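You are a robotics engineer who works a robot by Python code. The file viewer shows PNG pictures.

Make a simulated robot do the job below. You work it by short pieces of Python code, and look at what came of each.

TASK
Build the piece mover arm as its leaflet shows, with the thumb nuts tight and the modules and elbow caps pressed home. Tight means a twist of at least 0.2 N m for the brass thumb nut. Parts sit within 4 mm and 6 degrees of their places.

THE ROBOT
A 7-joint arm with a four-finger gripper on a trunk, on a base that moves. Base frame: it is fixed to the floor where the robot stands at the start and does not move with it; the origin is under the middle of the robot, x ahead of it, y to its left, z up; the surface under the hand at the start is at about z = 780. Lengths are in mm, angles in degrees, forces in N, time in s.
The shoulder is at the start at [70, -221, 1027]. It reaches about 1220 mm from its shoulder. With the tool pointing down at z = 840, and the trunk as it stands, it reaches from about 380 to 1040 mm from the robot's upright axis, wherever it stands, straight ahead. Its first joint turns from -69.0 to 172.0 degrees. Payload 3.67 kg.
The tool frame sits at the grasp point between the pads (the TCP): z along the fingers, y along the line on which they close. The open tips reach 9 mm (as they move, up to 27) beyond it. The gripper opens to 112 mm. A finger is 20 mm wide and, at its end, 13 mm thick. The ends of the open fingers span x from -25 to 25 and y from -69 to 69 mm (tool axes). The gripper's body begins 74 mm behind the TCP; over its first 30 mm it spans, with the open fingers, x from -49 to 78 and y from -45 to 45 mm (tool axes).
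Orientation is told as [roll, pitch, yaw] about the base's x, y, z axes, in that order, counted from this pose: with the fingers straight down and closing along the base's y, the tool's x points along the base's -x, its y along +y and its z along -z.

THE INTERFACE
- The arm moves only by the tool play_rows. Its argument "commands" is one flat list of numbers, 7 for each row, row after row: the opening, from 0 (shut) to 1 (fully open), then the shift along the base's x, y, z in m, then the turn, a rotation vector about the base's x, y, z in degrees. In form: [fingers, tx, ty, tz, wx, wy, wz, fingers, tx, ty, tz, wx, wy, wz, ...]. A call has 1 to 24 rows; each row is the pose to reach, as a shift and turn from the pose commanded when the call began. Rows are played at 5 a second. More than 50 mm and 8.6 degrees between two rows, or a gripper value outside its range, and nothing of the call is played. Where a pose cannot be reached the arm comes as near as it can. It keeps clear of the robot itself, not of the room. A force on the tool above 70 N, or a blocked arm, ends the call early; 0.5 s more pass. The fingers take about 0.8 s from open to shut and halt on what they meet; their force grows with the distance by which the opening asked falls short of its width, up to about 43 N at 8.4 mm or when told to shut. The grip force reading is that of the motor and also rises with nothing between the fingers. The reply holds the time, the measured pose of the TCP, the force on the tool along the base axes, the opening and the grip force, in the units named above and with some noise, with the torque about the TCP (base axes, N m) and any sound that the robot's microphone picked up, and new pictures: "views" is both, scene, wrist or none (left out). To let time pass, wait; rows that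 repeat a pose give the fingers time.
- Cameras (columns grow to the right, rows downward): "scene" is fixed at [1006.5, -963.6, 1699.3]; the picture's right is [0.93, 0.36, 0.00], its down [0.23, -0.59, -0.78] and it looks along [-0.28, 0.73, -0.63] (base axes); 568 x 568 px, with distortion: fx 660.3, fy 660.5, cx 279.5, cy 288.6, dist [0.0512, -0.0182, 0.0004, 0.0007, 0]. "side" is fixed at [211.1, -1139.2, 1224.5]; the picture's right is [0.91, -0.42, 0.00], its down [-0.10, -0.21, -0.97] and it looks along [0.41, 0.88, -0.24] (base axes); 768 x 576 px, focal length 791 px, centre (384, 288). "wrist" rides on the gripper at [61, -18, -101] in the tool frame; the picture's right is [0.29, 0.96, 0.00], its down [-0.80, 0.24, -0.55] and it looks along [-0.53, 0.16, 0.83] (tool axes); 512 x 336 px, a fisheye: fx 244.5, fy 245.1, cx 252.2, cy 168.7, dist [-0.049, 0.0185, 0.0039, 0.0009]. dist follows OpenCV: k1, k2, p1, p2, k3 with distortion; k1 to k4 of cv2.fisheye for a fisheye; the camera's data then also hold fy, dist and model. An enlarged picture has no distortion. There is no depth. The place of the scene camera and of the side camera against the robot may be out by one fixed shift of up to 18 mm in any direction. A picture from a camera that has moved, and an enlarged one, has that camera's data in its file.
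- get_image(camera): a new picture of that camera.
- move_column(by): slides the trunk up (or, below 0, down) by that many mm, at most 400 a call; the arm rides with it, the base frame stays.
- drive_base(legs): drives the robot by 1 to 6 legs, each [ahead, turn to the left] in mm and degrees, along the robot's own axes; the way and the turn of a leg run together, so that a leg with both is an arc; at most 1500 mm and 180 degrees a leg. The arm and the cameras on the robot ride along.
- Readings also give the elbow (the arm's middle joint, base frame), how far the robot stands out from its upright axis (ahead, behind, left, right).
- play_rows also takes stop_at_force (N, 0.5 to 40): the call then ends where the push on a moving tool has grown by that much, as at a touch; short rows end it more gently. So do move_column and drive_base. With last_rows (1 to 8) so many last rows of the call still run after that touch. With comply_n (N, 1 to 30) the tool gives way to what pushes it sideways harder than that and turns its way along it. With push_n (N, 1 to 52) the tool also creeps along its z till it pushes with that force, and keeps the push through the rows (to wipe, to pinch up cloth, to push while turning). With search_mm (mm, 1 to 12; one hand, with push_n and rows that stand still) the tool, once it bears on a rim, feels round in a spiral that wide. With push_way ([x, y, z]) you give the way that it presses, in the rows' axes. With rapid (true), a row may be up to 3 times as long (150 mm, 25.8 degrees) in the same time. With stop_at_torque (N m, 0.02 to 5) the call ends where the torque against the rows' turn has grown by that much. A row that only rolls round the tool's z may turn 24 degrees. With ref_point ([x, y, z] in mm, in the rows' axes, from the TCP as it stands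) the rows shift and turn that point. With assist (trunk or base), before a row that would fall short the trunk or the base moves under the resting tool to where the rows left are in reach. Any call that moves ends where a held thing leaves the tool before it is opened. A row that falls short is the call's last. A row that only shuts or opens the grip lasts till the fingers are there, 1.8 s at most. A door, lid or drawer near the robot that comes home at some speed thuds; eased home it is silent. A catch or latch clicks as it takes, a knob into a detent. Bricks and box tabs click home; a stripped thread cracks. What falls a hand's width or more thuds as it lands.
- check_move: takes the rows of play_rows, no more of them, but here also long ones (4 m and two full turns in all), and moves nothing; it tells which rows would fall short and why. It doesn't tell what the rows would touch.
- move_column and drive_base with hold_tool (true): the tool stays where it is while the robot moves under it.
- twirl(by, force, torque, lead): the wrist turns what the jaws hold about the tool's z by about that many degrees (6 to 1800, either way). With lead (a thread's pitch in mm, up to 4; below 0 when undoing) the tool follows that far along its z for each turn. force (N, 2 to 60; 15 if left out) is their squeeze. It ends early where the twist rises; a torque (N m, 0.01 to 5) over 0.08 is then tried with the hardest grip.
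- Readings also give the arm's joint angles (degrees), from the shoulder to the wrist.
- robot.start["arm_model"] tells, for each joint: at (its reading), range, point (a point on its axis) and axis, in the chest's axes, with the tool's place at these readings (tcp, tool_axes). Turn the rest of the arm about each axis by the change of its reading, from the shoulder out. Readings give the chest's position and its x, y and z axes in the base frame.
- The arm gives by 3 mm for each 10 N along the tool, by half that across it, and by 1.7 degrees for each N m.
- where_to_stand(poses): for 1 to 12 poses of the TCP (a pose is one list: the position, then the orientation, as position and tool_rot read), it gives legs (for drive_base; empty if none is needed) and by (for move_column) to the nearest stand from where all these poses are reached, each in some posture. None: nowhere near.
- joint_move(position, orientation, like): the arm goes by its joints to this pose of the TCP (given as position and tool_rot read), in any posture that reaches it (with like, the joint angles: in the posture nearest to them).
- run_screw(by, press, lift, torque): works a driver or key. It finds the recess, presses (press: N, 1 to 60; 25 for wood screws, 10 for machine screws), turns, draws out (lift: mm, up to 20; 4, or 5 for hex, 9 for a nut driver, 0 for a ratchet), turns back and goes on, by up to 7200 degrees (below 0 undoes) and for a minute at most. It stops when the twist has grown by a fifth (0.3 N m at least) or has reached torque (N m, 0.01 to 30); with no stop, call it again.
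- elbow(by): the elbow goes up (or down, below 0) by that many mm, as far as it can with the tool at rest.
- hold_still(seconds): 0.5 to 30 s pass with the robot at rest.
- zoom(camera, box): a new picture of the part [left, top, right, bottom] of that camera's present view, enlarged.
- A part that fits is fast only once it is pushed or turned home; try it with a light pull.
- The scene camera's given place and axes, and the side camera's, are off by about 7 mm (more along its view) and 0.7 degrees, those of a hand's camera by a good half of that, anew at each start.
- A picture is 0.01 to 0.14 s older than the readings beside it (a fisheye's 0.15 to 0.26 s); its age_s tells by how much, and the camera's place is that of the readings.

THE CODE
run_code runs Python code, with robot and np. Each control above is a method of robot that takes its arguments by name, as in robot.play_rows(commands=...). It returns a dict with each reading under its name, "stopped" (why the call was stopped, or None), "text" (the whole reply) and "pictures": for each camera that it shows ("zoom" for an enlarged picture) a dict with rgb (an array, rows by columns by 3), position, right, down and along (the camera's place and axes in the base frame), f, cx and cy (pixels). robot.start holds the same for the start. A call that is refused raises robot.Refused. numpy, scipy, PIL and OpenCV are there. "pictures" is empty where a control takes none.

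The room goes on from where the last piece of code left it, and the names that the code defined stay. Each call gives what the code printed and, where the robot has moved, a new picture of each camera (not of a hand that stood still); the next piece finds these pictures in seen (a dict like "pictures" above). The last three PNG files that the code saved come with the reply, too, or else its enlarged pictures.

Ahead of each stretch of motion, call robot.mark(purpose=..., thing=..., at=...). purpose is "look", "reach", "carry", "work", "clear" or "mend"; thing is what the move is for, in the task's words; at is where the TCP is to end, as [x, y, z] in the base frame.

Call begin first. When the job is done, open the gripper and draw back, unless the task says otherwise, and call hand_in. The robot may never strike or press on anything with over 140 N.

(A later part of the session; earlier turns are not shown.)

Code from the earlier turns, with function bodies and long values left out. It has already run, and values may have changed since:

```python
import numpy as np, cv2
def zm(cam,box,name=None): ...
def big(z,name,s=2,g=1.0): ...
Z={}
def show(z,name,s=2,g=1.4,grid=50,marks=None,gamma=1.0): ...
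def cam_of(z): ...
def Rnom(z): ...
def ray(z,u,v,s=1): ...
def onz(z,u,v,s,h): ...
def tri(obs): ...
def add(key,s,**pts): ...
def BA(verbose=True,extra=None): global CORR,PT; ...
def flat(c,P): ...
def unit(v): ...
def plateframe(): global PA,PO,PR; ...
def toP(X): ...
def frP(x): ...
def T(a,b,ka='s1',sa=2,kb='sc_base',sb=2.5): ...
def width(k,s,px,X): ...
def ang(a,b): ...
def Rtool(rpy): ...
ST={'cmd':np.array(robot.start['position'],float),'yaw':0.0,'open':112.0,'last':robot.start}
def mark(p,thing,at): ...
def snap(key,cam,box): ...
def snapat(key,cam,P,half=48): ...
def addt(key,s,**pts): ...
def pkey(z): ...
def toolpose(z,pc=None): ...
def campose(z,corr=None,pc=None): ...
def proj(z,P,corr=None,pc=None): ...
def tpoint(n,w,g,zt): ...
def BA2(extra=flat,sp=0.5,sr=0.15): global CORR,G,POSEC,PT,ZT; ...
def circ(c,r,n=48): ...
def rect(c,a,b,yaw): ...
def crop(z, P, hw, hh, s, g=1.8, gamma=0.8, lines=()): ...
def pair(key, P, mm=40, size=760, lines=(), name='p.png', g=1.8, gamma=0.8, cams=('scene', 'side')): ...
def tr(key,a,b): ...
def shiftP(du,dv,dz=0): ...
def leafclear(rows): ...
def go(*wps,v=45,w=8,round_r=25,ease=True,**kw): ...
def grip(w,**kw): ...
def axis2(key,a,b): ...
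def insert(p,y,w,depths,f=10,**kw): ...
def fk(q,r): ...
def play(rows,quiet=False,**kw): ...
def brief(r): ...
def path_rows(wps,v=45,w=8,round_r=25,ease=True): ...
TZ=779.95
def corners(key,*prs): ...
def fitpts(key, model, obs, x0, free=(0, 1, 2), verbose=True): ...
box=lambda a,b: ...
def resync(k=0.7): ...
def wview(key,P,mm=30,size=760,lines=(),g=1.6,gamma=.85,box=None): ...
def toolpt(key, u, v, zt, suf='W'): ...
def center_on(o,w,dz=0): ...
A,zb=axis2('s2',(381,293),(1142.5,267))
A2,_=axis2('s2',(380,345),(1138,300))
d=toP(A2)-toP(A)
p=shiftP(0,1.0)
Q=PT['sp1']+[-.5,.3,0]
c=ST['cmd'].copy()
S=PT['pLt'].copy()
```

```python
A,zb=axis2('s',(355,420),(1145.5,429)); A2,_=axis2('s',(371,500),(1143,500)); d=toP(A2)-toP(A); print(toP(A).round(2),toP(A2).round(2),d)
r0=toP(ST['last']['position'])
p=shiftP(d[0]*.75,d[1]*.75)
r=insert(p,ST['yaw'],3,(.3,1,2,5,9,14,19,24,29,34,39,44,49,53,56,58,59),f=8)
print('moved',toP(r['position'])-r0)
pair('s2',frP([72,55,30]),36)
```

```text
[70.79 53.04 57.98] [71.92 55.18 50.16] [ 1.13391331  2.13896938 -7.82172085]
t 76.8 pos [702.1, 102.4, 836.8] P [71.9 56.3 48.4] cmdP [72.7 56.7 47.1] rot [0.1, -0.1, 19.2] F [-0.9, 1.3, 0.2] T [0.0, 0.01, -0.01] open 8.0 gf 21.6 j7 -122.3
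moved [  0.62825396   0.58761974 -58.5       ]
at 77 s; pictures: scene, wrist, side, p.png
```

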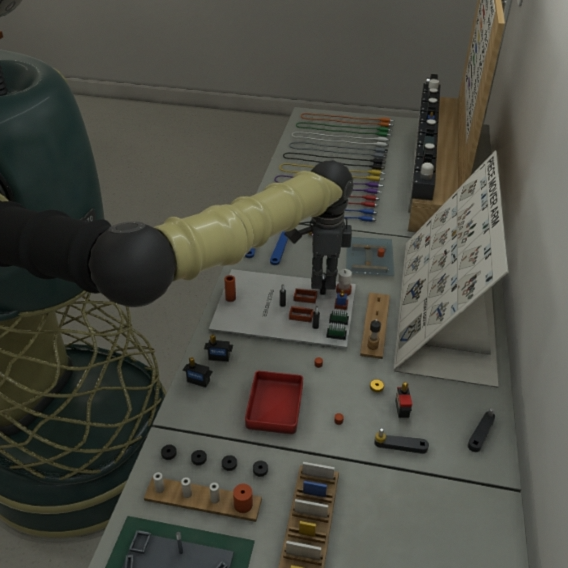

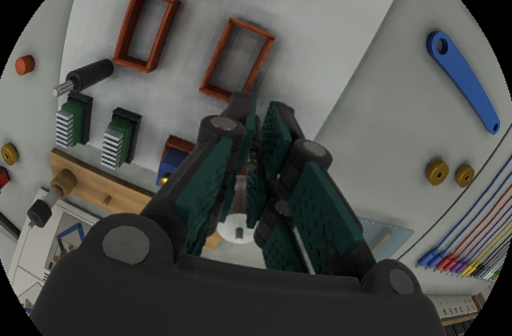

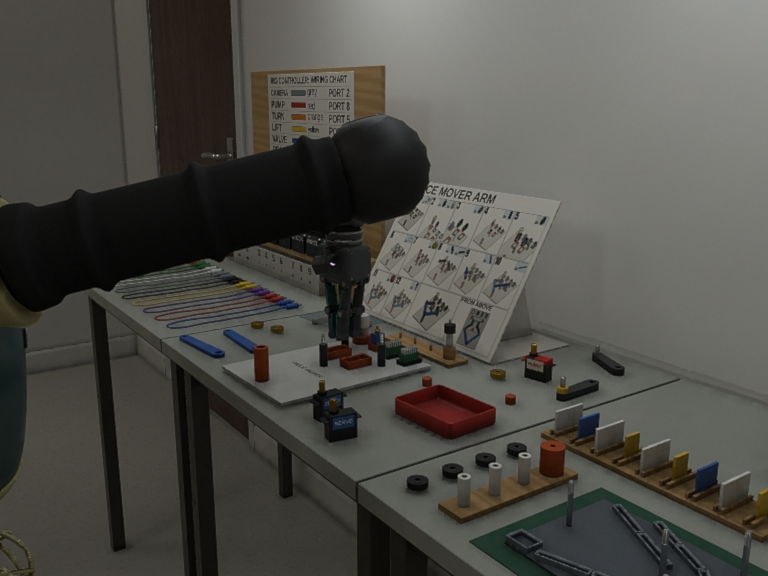

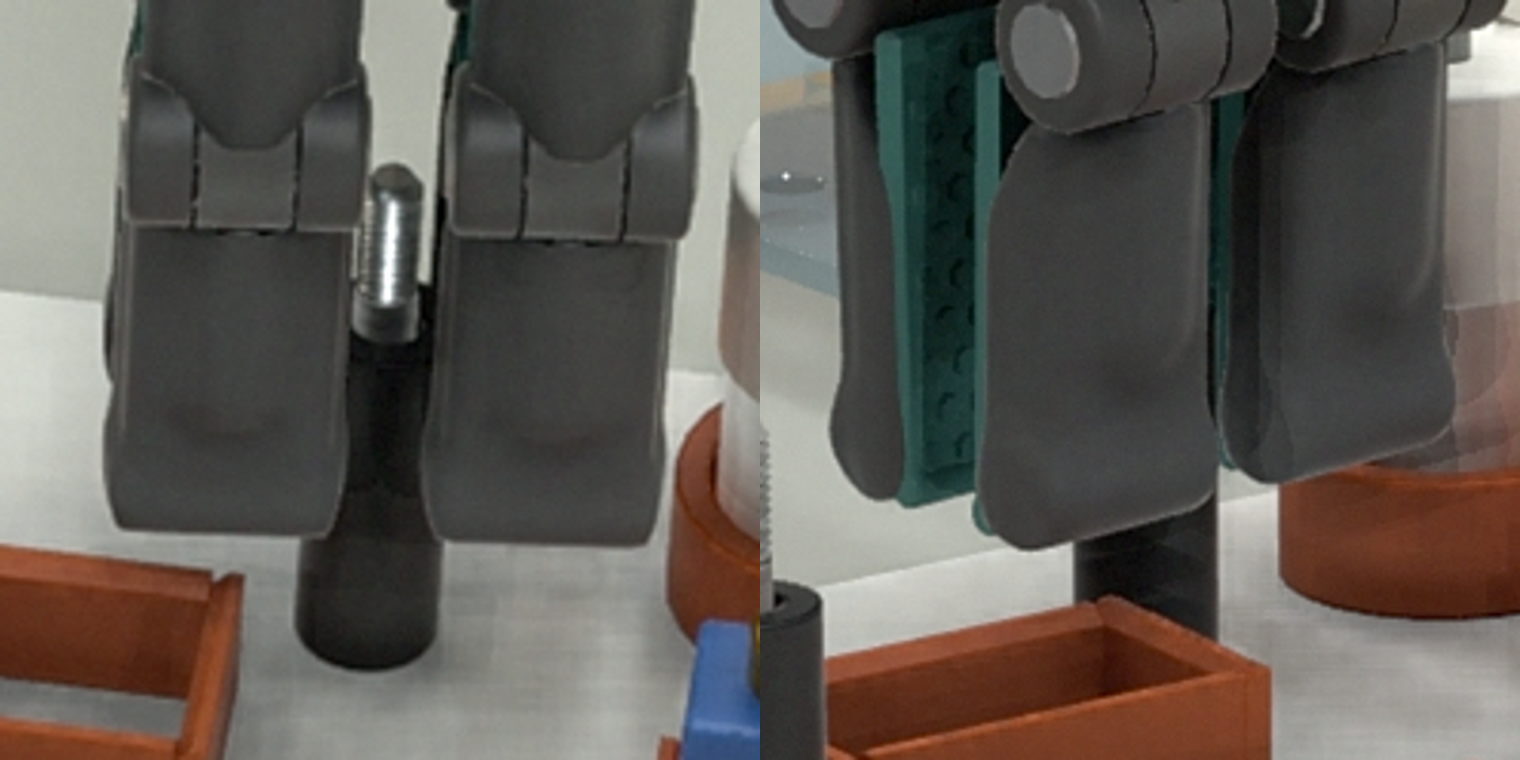

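```python
zs=Z['sc_servo']
def sq(pts,h,z,s):
    P=np.array([onz(z,*q,s,h) for q in pts]); c=P.mean(0); a=np.degrees(np.arctan2(P[:,1]-c[1],P[:,0]-c[0]))
    m=np.degrees(np.angle(np.exp(4j*np.radians(a-45)).mean()))/4; return c.round(1),round(m,1),np.hypot(*(P-c)[:,:2].T).round(1)
print('A shaft',sq(((594,315),(632,347),(681,323),(644,290)),835,zs,2.5),PT['svAs'])
print('B shaft',sq(((281,646),(302,685),(363,668),(343,627)),835,zs,2.5),PT['svBs'])
SV={}
for n,(a,b) in {'A':((572,672),(875,697)),'B':((251,999),(538,1083))}.items():
    a=onz(zs,*a,2.5,TZ);b=onz(zs,*b,2.5,TZ); y,l=ang(a,b); e=np.array([np.cos(np.radians(y)),np.sin(np.radians(y)),0]); nn=np.array([-e[1],e[0],0])
    SV[n]=((a+b)/2+nn*9.8,y,e); print(n,SV[n][0].round(1),y,l,'shaft at',(PT['sv'+n+'s']-SV[n][0])@e,(PT['sv'+n+'s']-SV[n][0])@nn)
# deck holes
zd=Z['sc_deck']
for h in (795,796): print(h,np.array([onz(zd,*q,2.5,h) for q in ((543,251),(894,128),(910,427),(698,181),(701,342))]).round(1))
print([tri([(Z['w0'],*a,3),(zd,*b,2.5)]) for a,b in (((1152,1160),(543,254)),((1285,1306),(894,131)),((1035,1306),(910,430)))],PT['knob'])
```

```text
A shaft (array([ 567.3, -152.9,  835. ]), np.float64(-28.9), array([5.6, 5.2, 5.6, 5.3])) [ 567.19236164 -152.42917777  836.37492086]
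B shaft (array([ 558. , -220.8,  835. ]), np.float64(-44.1), array([5.5, 5.2, 5.5, 5.4])) [ 558.04879635 -220.98632574  836.77401874]
A [ 576.5 -149.7  780. ] 15.52 39.5 shaft at -9.724662214371932 -0.18255675932705956
B [ 567.8 -220.1  780. ] 1.22 39.3 shaft at -9.769379001716004 -0.6289902931158723
795 [[723.3 252.9 795. ]
 [782.9 327.5 795. ]
 [813.6 221.8 795. ]
 [747.7 291.2 795. ]
 [764.4 234.  795. ]]
796 [[723.7 251.6 796. ]
 [783.2 326.1 796. ]
 [813.9 220.5 796. ]
 [748.  289.8 796. ]
 [764.7 232.7 796. ]]
[(array([723.4710881 , 252.70049483, 794.38510493]), [0.01, 0.01]), (array([782.87834808, 327.75573524, 793.91212017]), [0.11, 0.11]), (array([813.84426415, 221.55161825, 794.52631534]), [0.1, 0.1])] [784.96012315 270.76455697 810.0083759 ]
at 77 s; pictures: none, as the robot has not moved
```

```python
c=ST['cmd'].copy()
Q=SV['A'][0]-4*SV['A'][2]; y=SV['A'][1]
mark('clear','spacer',[c[0],c[1],885])
play([[c[0],c[1],c[2]+.5,ST['yaw'],20]],quiet=True)
mark('reach','servo',[Q[0],Q[1],826])
go((c[0],c[1],892,ST['yaw'],20),(Q[0],Q[1],890,y,34),(Q[0],Q[1],826,y,33),round_r=22,ease=2)
grip(10)
S=frP([38,30,0]); G_=frP([34,30,0])
mark('carry','servo',[G_[0],G_[1],835])
r=go((Q[0],Q[1],902,y,10),(G_[0],G_[1],902,PA,10),(G_[0],G_[1],852.5,PA,10),round_r=18,ease=2)
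pair('v',S+[0,0,20],34)
```

```text
t 80.6 pos [572.2, -152.4, 827.0] P [-105.7 -167.9   38.6] cmdP [-104.9 -166.3   37.6] rot [0.1, 0.2, 15.4] F [-0.1, -0.4, -0.2] T [-0.01, 0.0, 0.02] open 32.9 gf 0.0 j7 -120.4
t 81.1 pos [571.8, -150.3, 825.2] P [-105.7 -165.7   36.8] cmdP [-104.9 -166.3   37.6] rot [0.1, 0.1, 15.4] F [0.7, 0.3, 1.0] T [0.0, -0.02, 0.04] open 20.3 gf 39.1 j7 -120.3
    ['mean force: [0.22, 0.15, 0.51]']
t 84.0 pos [668.9, 69.5, 852.8] P [32.8 30.6 64.4] cmdP [34.  30.  64.1] rot [-0.1, -0.2, 11.5] F [-0.1, 1.0, -0.2] T [-0.03, -0.03, 0.05] open 20.3 gf 39.2 j7 -112.2
at 84 s; pictures: scene, wrist, side, p.png
```

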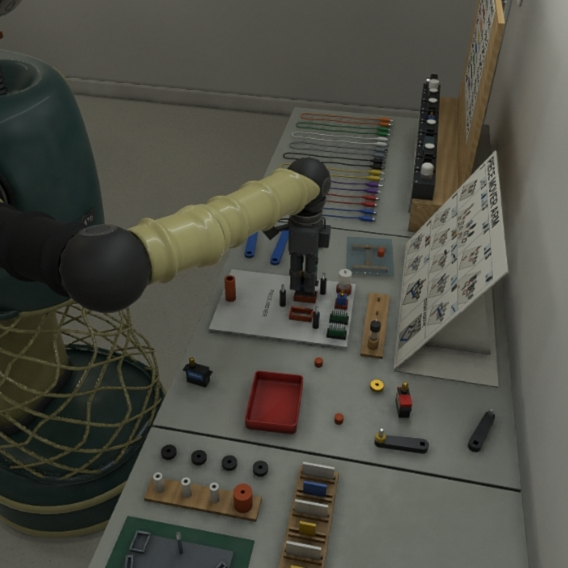

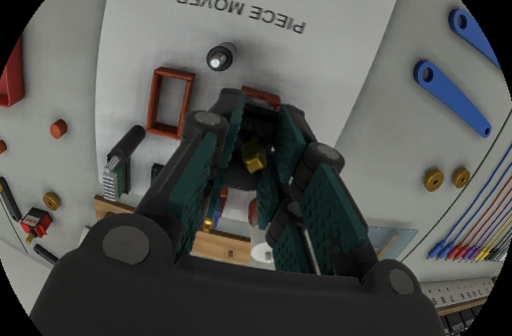

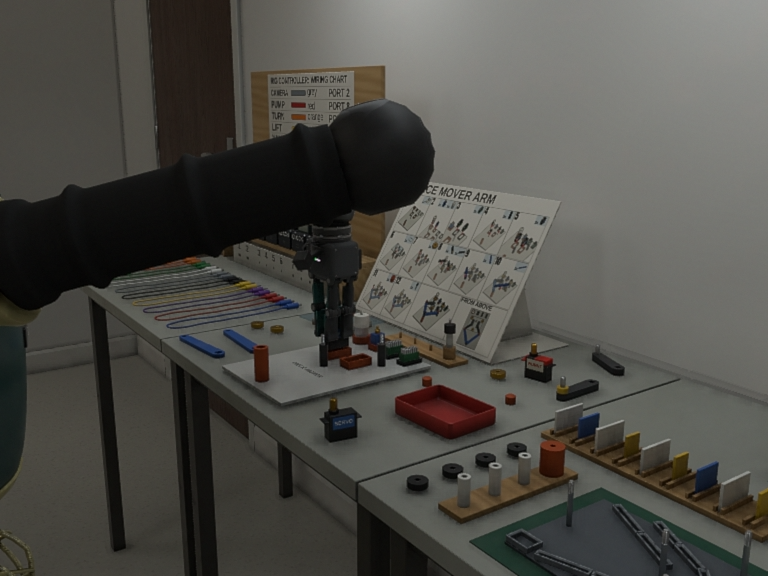

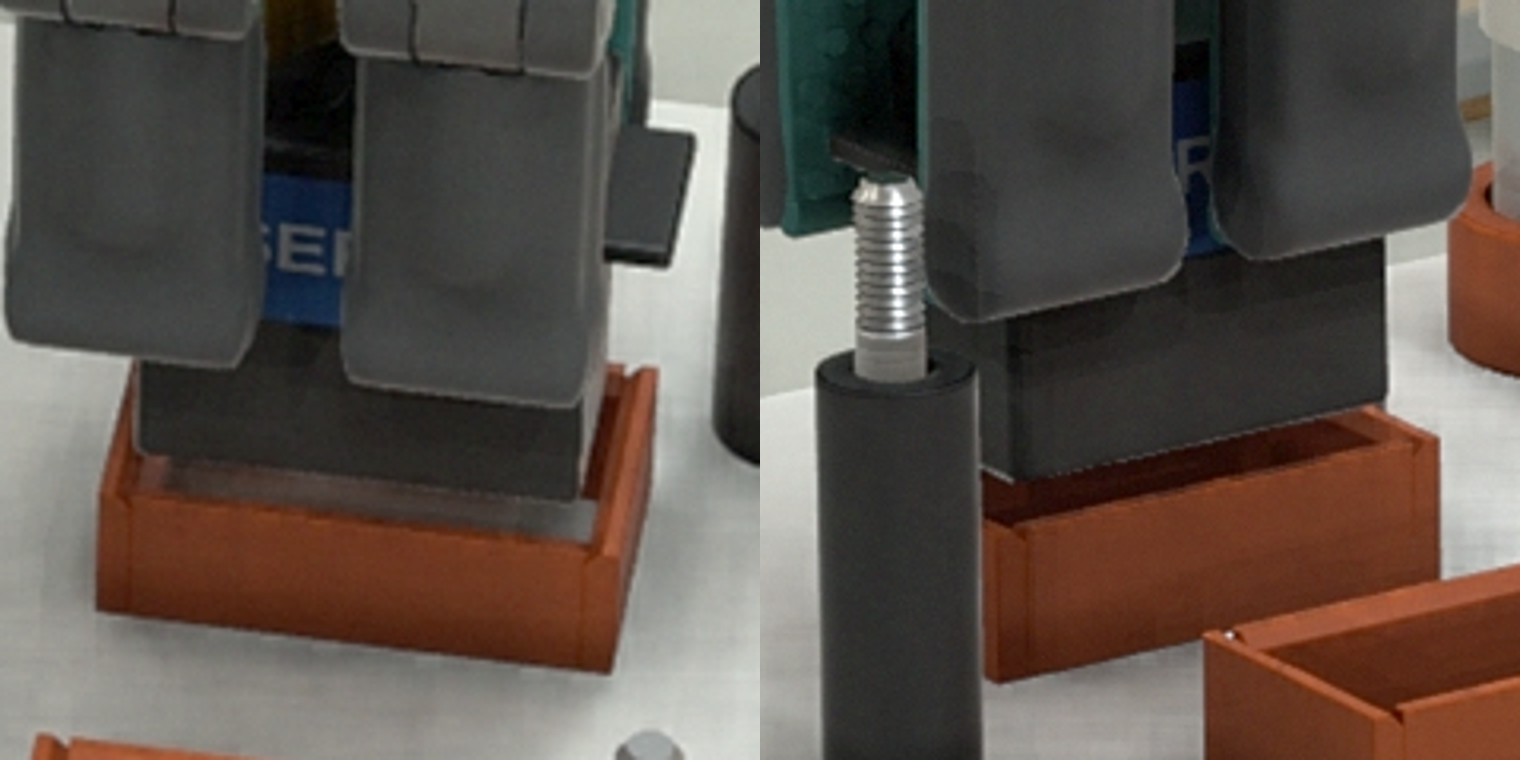

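```python
x=fitpts('v',box(39.6,19.6),[('L',0,137,452),('L',1,579,501),('R',0,1018,483),('R',1,1388,400)],[38,30,17,0],free=(0,1,2,3))
s=fitpts('v',box(46.5,26.3),[('L',0,96,610),('L',1,612,673),('R',0,999,684)],[38,30,0,0])
d=s-x; print(d)
r0=toP(ST['last']['position'])
p=shiftP(d[0]*.85,d[1]*.85)
r=insert(p,ST['yaw'],10,(.5,2,5,9,13,16,18,20,22,24),f=14)
print('moved',toP(r['position'])-r0)
```

```text
fit [37.41 28.8  17.42  1.09] res [ 0.1  1.5  0.7  0.6 -1.6 -0.1  0.1 -1.5]
fit [38.03 30.39 -0.17  0.  ] res [ 0.7  0.1 -0.6  0.1 -0.1 -0.2]
[  0.61534174   1.58723024 -17.59214584  -1.08746284]
t 86.8 pos [670.3, 69.4, 835.1] P [34.2 30.2 46.7] cmdP [34.5 31.3 46.7] rot [0.4, -0.2, 11.4] F [0.1, 0.8, 1.9] T [0.04, 0.09, 0.0] open 20.3 gf 39.4 j7 -112.1
    ["stopped in row 10: the force on the tool changed by as much as was asked; the commanded pose now lies on the row's line, as far along as the tool got"]
moved [  1.35276801  -0.37419073 -17.7       ]
at 87 s; pictures: scene, wrist, side
```

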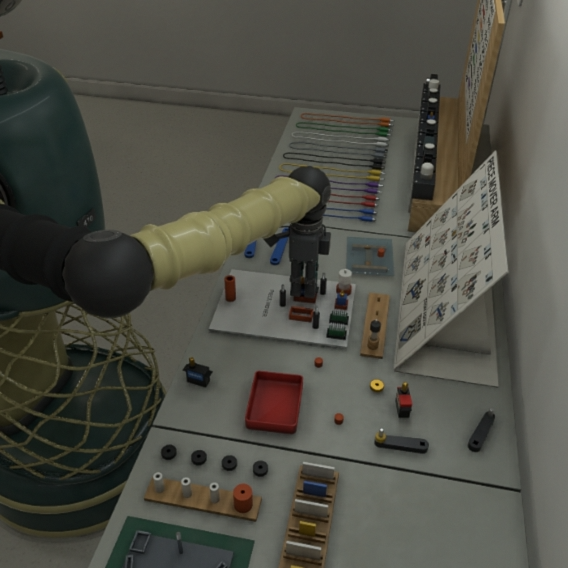

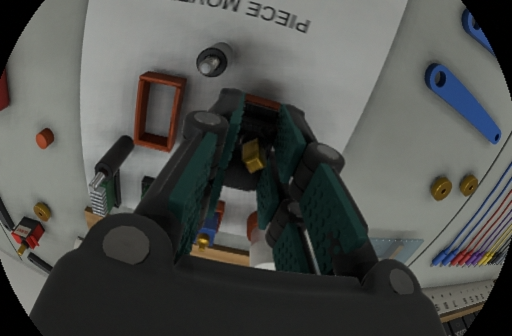

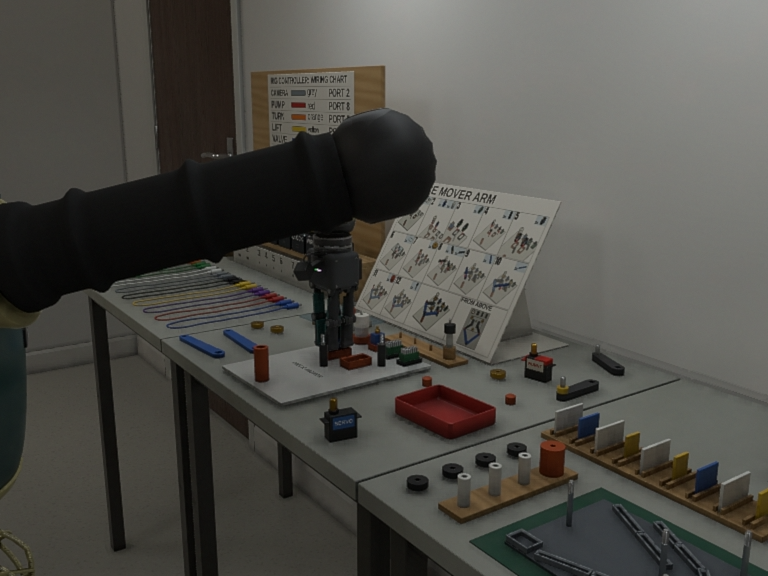

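```python
ST['cmd']+=[0,0,-.7]
c=ST['cmd'].copy()
Q=SV['B'][0]-4*SV['B'][2]; y=SV['B'][1]
mark('clear','servo',[c[0],c[1],885])
play([[c[0],c[1],c[2]+.8,ST['yaw'],30]],quiet=True)
mark('reach','servo',[Q[0],Q[1],826])
go((c[0],c[1],892,ST['yaw'],30),(Q[0],Q[1],890,y,33),(Q[0],Q[1],826,y,33),round_r=22,ease=2)
grip(10)
S=frP([38,-30,0]); G_=frP([34,-29.7,0])
mark('carry','servo',[G_[0],G_[1],835])
r=go((Q[0],Q[1],902,y,10),(G_[0],G_[1],902,PA,10),(G_[0],G_[1],852.5,PA,10),round_r=18,ease=2)
pair('v',S+[0,0,20],34)
```

```text
t 90.9 pos [564.3, -220.9, 826.2] P [-127.  -233.5   37.8] cmdP [-127.3 -232.7   37.6] rot [0.2, 0.2, 1.4] F [1.2, -0.2, 0.9] T [0.0, 0.01, -0.02] open 32.6 gf 0.0 j7 -113.1
t 91.4 pos [564.4, -221.3, 825.8] P [-127.  -233.9   37.4] cmdP [-127.3 -232.7   37.6] rot [0.2, 0.3, 1.4] F [-0.2, -0.5, 0.2] T [0.02, -0.01, 0.0] open 20.6 gf 41.5 j7 -113.2
    ['mean force: [-0.05, -0.03, 0.31]']
t 94.3 pos [682.5, 10.8, 852.9] P [ 34.6 -29.6  64.5] cmdP [ 34.  -29.7  64.1] rot [-0.1, -0.1, 11.5] F [-0.4, 0.1, -1.0] T [0.05, 0.01, 0.04] open 20.1 gf 40.7 j7 -116.2
at 94 s; pictures: scene, wrist, side, p.png
```

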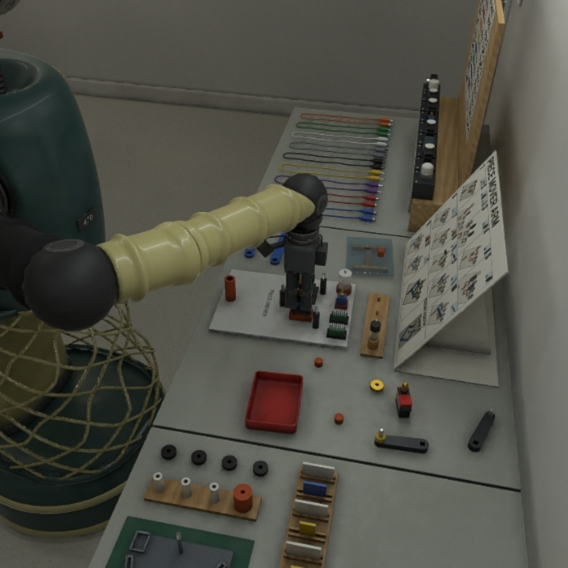

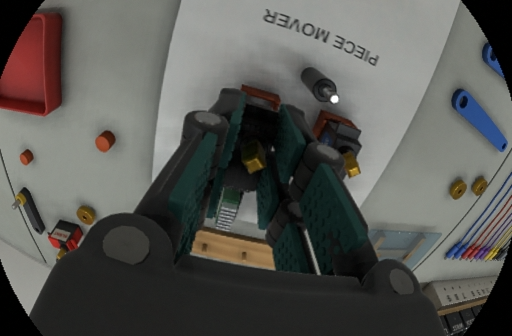

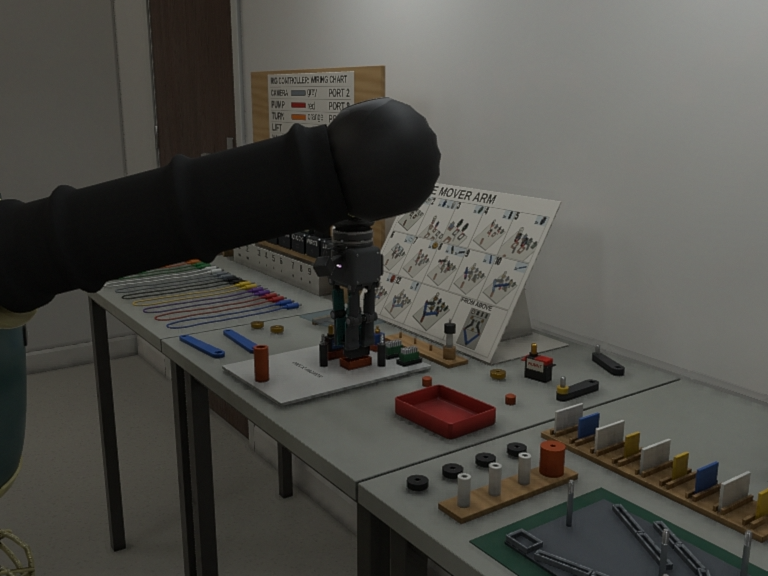

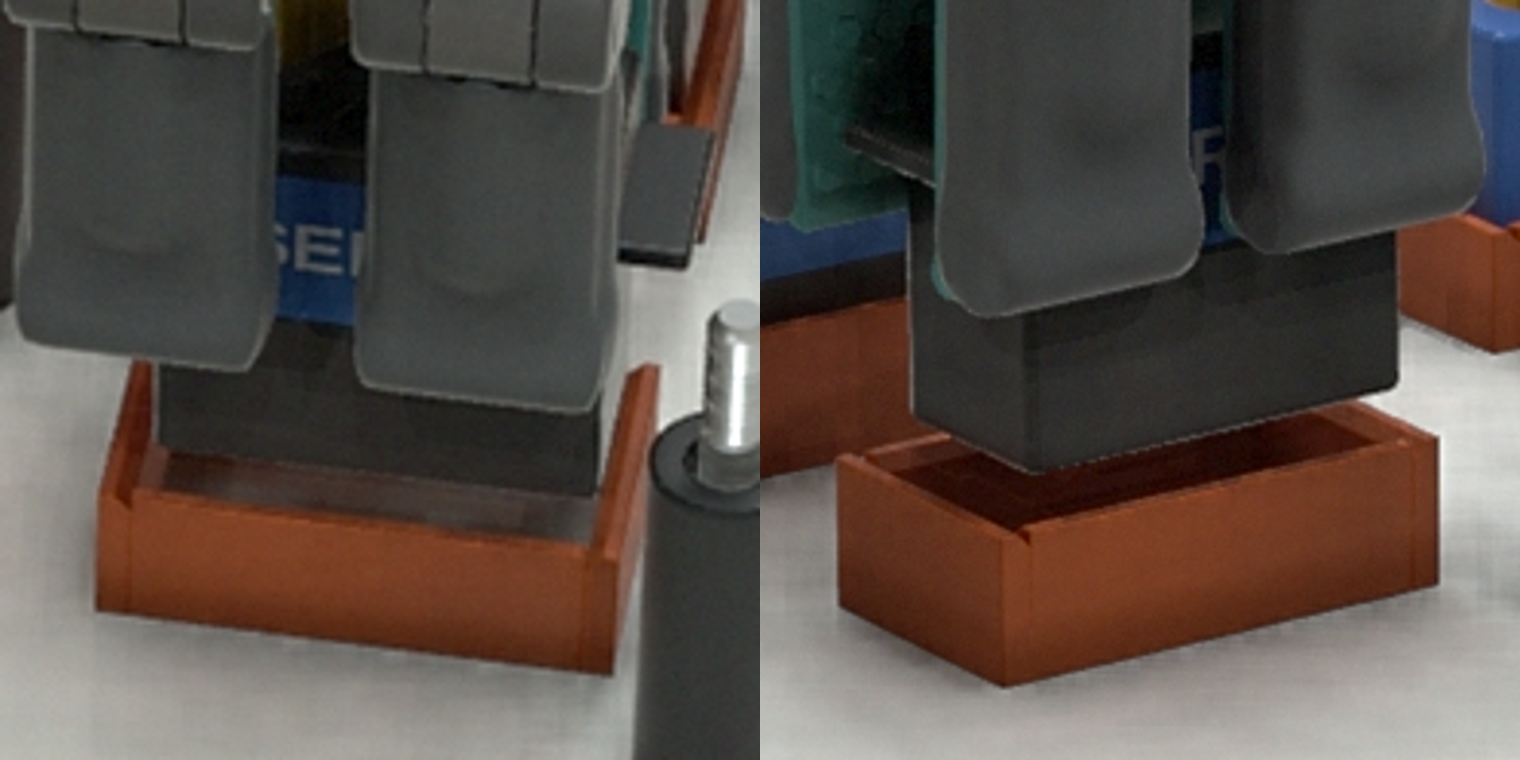

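```python
x=fitpts('v',box(39.6,19.6),[('L',0,156,448),('L',1,599,497),('R',0,1036,474),('R',1,1399,387),('R',3,912,413)],[38,-30,17,0],free=(0,1,2,3))
s=fitpts('v',box(46.5,26.3),[('L',0,95,610),('L',1,613,676),('R',0,1005,687),('R',1,1439,584),('R',3,839,605)],[38,-30,0,0])
d=s-x; print(d)
r0=toP(ST['last']['position'])
p=shiftP(d[0]*.85,d[1]*.85)
r=insert(p,ST['yaw'],10,(.5,2,5,9,13,16,18,20,22,24),f=14)
print('moved',toP(r['position'])-r0)
```

```text
fit [ 39.11 -30.88  18.29   1.15] res [ 0.1  0.9  0.7  1.2 -0.7 -1.4  1.8 -2.  -2.7  1.8]
fit [ 38.   -29.81  -0.04   0.  ] res [ 1.1  0.1 -1.4 -0.8 -1.   0.4 -0.4 -0.7  2.1  0.7]
[ -1.10607815   1.0715379  -18.33721976  -1.1473369 ]
t 97.1 pos [681.9, 10.6, 834.9] P [ 34.  -29.7  46.5] cmdP [ 33.1 -28.8  46.5] rot [0.0, -0.1, 11.5] F [0.9, 0.3, 1.5] T [0.06, 0.0, 0.04] open 20.1 gf 40.4 j7 -115.8
    ["stopped in row 10: the force on the tool changed by as much as was asked; the commanded pose now lies on the row's line, as far along as the tool got"]
moved [ -0.62766224  -0.07771813 -18.        ]
at 97 s; pictures: scene, wrist, side
```

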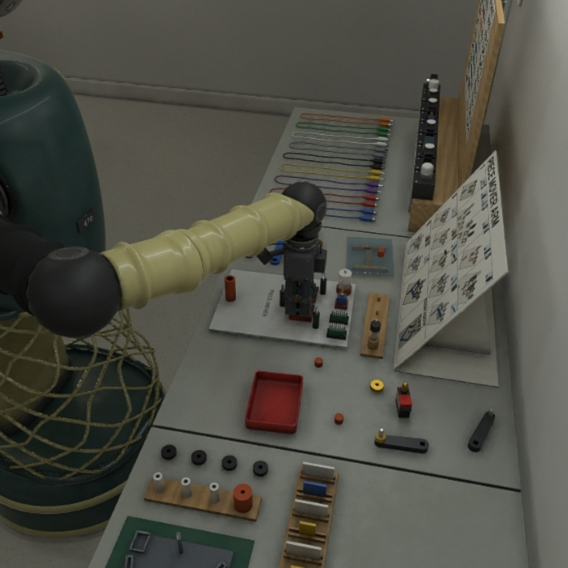

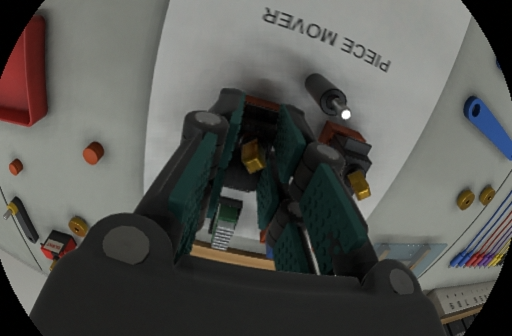

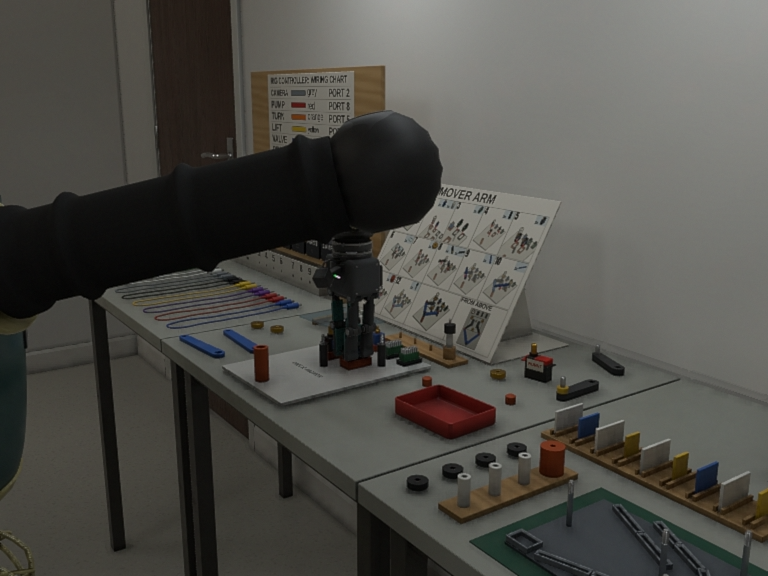

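```python
ST['cmd']+=[.4,-.4,-.7]
c=ST['cmd'].copy()
Q=PT['knob'].copy(); print(Q)
zz=Z['sd_deck']; print('knob base',axis2 and [onz(zz,485,409,2,h).round(1) for h in (795,796,797)])
mark('clear','servo',[c[0],c[1],885])
play([[c[0],c[1],c[2]+.8,ST['yaw'],30]],quiet=True)
mark('reach','deck',[Q[0],Q[1],825])
go((c[0],c[1],895,ST['yaw'],30),(Q[0],Q[1],890,16.3,27),(Q[0],Q[1],830,16.3,27),round_r=22,ease=2)
wview('s',Q,30).save('w.png')
pair('s',Q+[0,0,-5],30,size=600)
```

```text
[784.96012315 270.76455697 810.0083759 ]
knob base [array([785.2, 271.5, 795. ]), array([783.8, 268.2, 796. ]), array([782.5, 265. , 797. ])]
t 100.9 pos [785.6, 272.2, 830.1] P [187.2 206.3  41.7] cmdP [186.3 205.   41.6] rot [0.0, -0.1, 16.2] F [-0.5, 1.1, -0.3] T [-0.03, -0.02, -0.03] open 27.3 gf 0.1 j7 -127.4
at 101 s; pictures: scene, wrist, side, w.png, p.png
```

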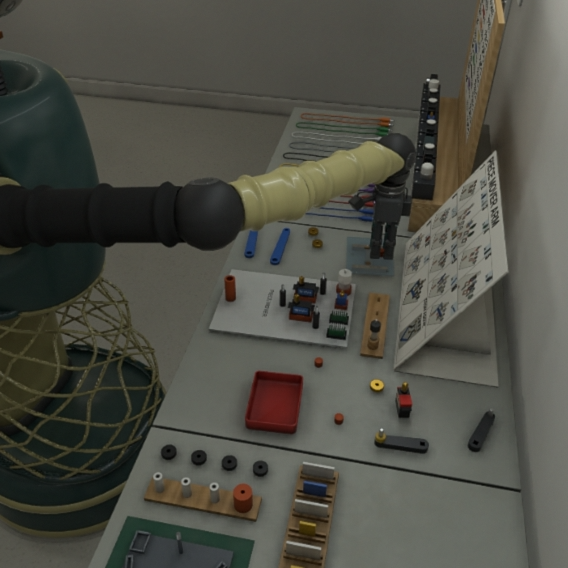

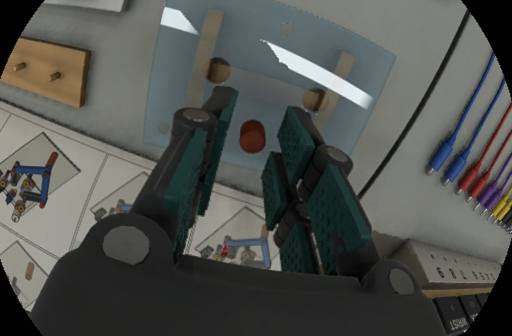

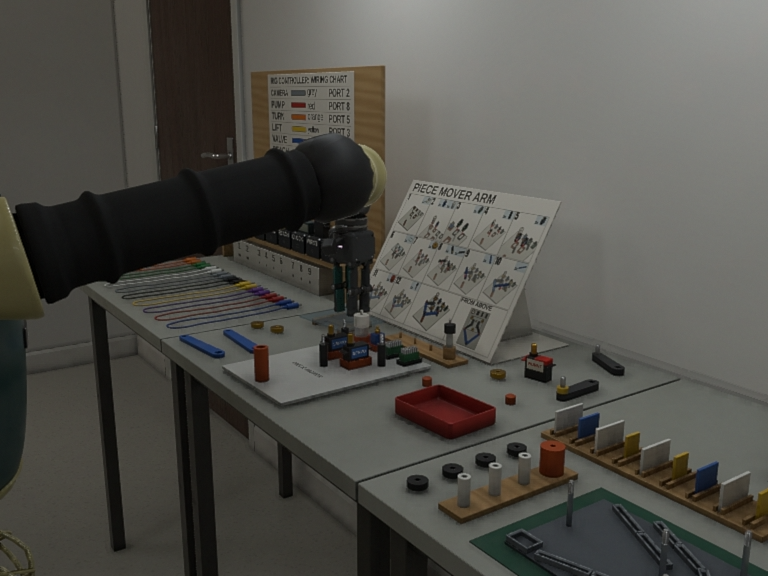

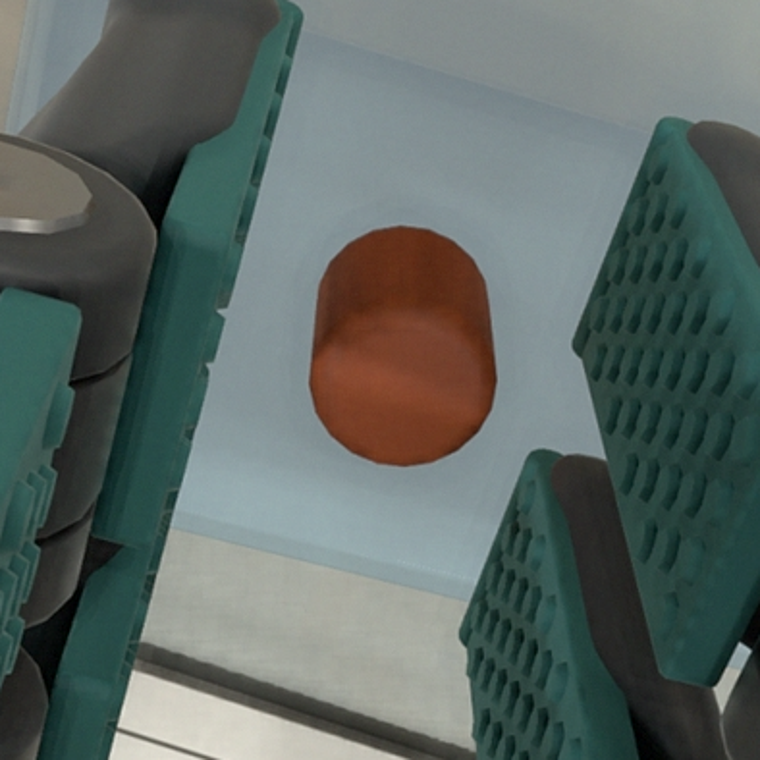

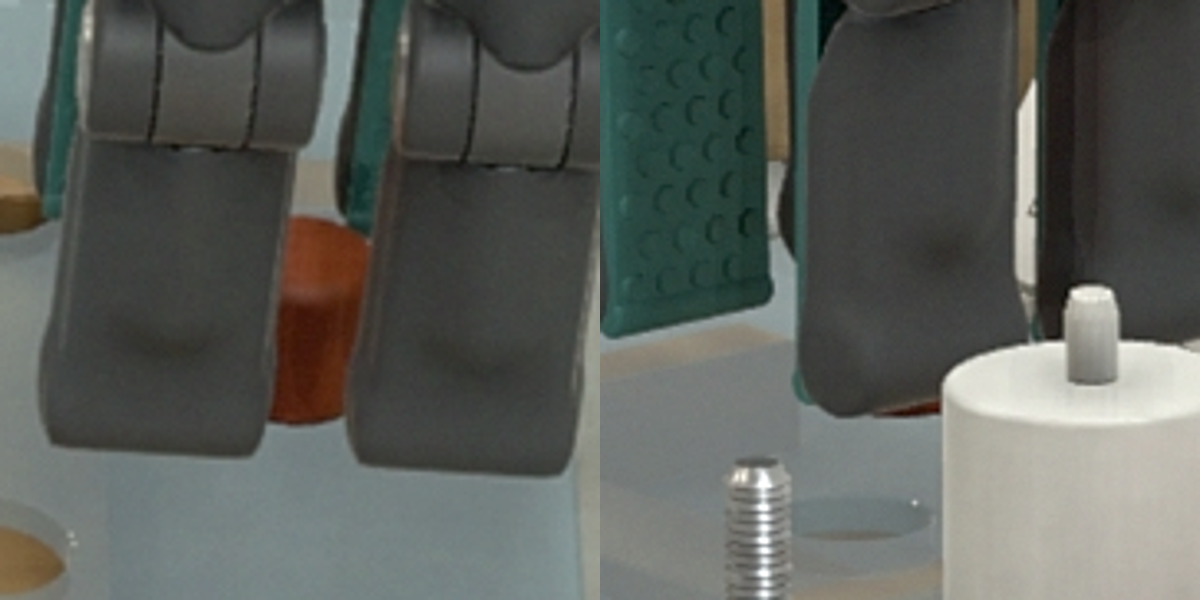

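```python
print(toolpt('s',402,304,830-795.3),toolpt('s',403,381,830-808.5))
pair('a',frP([60,0,25]),85,size=780)
```

```text
[ 1.3488207   0.52690183 34.7       ] [ 0.78242449  0.76549027 21.5       ]
at 101 s; pictures: p.png
```

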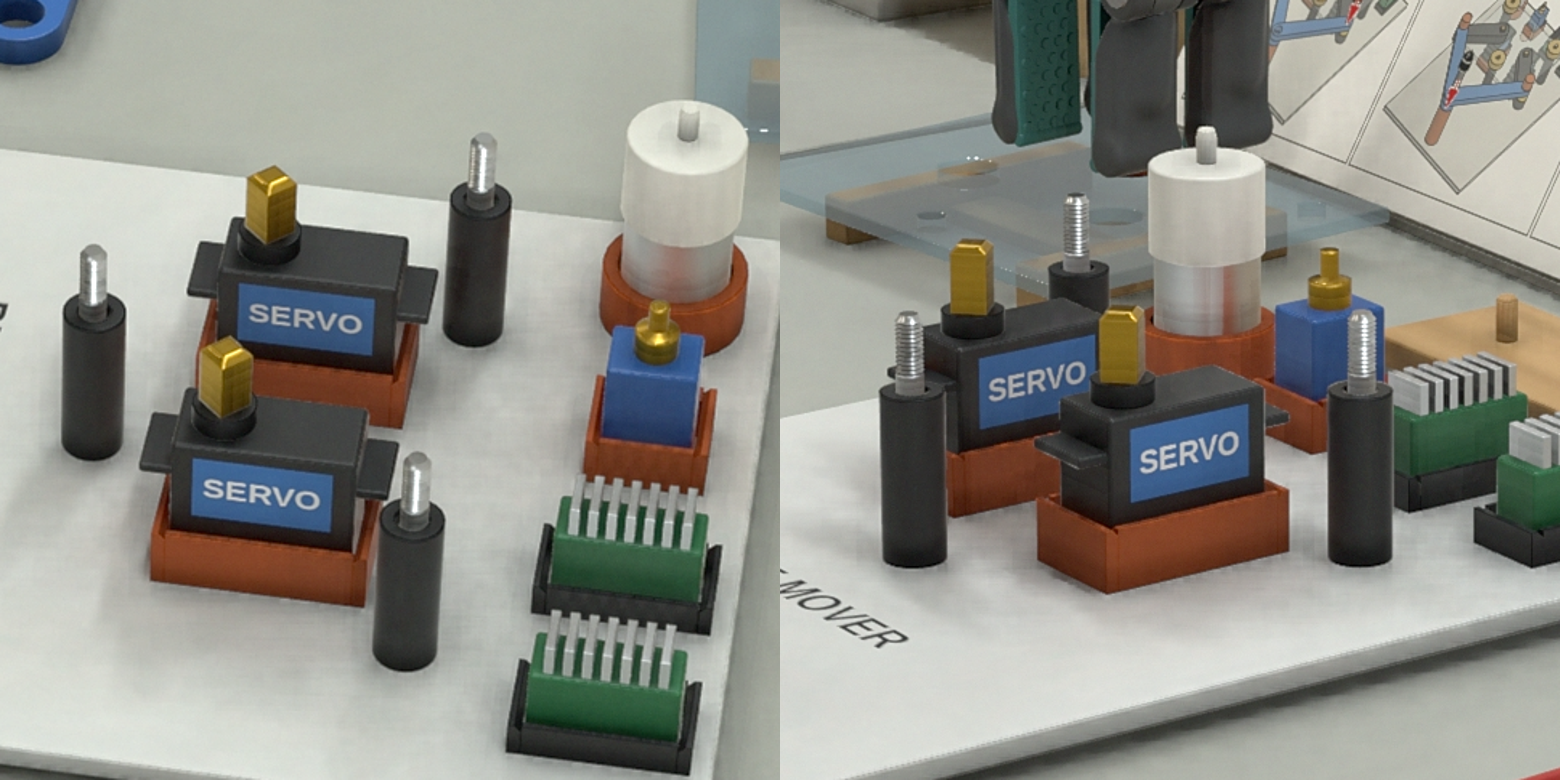

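```python
X=corners('a',((689,111),(1206,128)),((659,305),(1329,250)),((272,178),(972,242)),((226,349),(1122,310)),((93,251),(907,314)),((483,139),(1076,195)),((417,459),(1362,313)))
print('free-standing heights: pump',PT['mot'][2]-TZ,'valve',PT['valve'][2]-TZ,'servo',PT['svAs'][2]-TZ)
SHL,SHR=X[2].copy(),X[3].copy()
o=np.array([.8,.6,0]); p=ST['cmd']+Rtool([0,0,ST['yaw']])@o; p[2]=823.8
play([[*(ST['cmd']*.5+p*.5),ST['yaw'],24],[*p,ST['yaw'],20]],quiet=True)
grip(0)
c=ST['cmd'].copy(); S=frP([58.1,0.1,0])
mark('carry','deck',[S[0],S[1],859])
r=go((c[0],c[1],905,16.3,0),(S[0],S[1],908,PA,0),(S[0],S[1],882,PA,0),round_r=20,ease=2,v=32)
pair('d',frP([33,0,55]),80,size=780)
```

```text
[115.68  66.81  59.7 ] 0.86
[115.46  18.4   42.61] 0.28
[28.38 29.43 56.71] 0.48
[ 27.77 -30.11  56.5 ] 0.02
[-6.16  0.37 53.99] 0.34
[71.77 54.83 54.18] 0.14
[ 71.91 -54.93  54.03] 0.02
free-standing heights: pump 58.89237400090212 valve 42.6660200623453 servo 56.424920855811024
t 102.4 pos [783.2, 271.6, 825.0] P [184.8 206.2  36.6] cmdP [185.5 205.5  35.4] rot [0.0, -0.1, 16.2] F [-0.2, -0.1, 1.1] T [-0.02, 0.04, 0.01] open 10.6 gf 43.2 j7 -127.2
    ['mean force: [0.14, 0.19, 0.36]']
t 106.0 pos [699.0, 44.8, 882.8] P [57.5  0.4 94.4] cmdP [58.1  0.1 93.6] rot [0.2, 0.1, 11.2] F [0.1, 0.7, -0.8] T [0.01, 0.01, 0.0] open 10.6 gf 42.9 j7 -117.1
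at 106 s; pictures: scene, wrist, side, p.png
```

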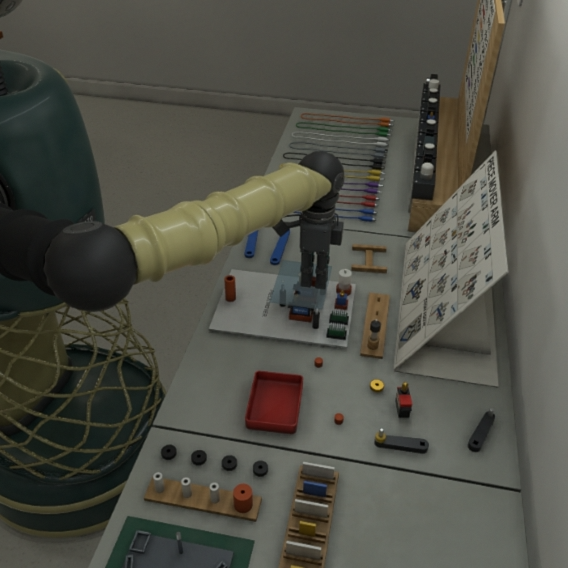

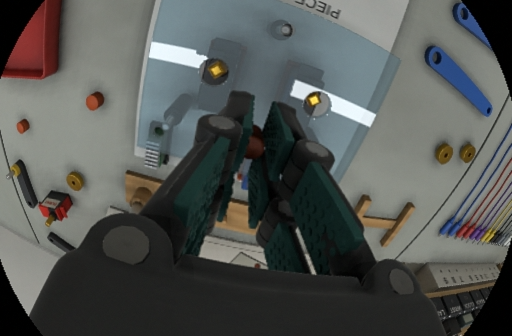

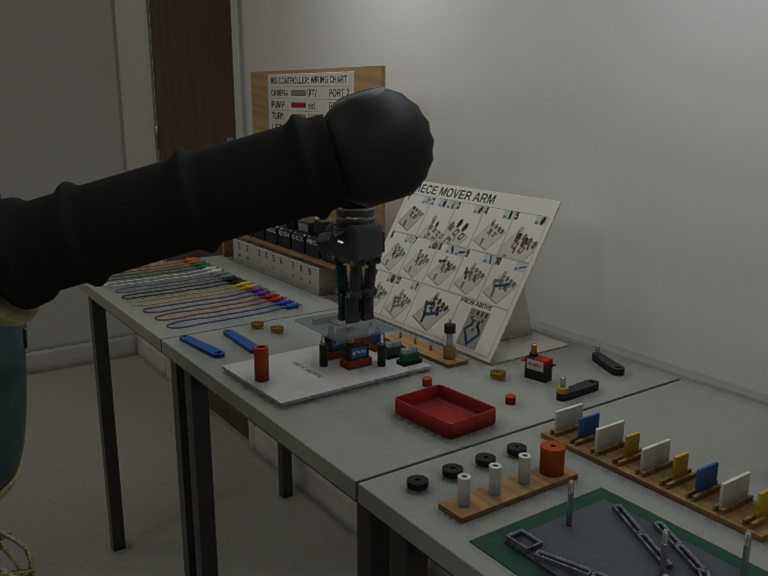

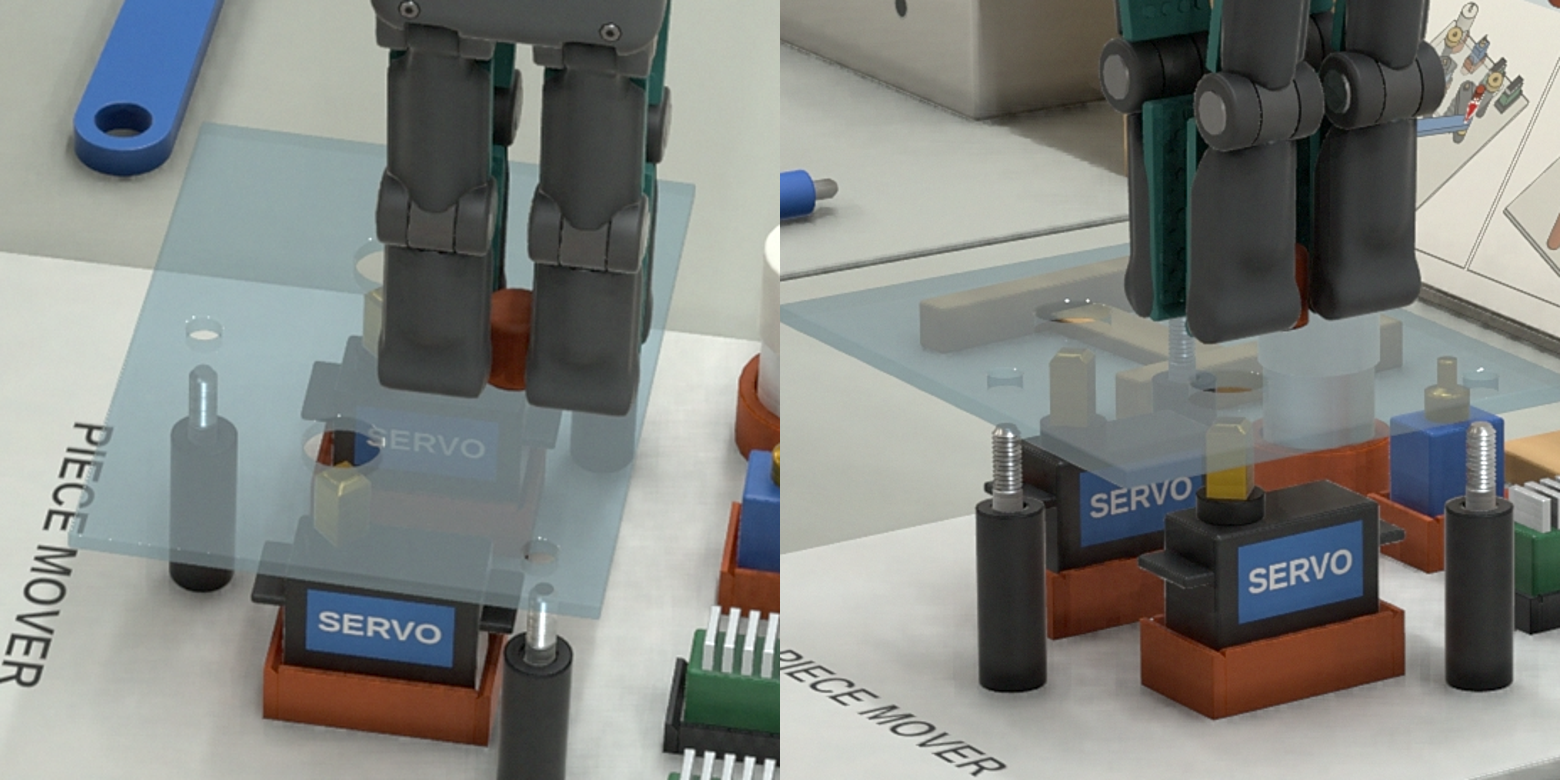

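```python
X=corners('d',((204,331),(1005,378)),((542,552),(1481,378)),((203,372),(1005,427)),((543,591),(1481,425)),((343,448),(1229,385)))
z=snap('dw','wrist',[130,0,370,170]); show(z,'w.png',2.5,1.3)
```

```text
[-5.91  0.57 64.23] 0.18
[ 71.38 -55.57  64.28] 0.2
[-6.05  0.42 53.83] 0.3
[ 71.9  -55.06  54.05] 0.2
[ 27.68 -30.5   64.12] 0.58
at 106 s; pictures: w.png
```

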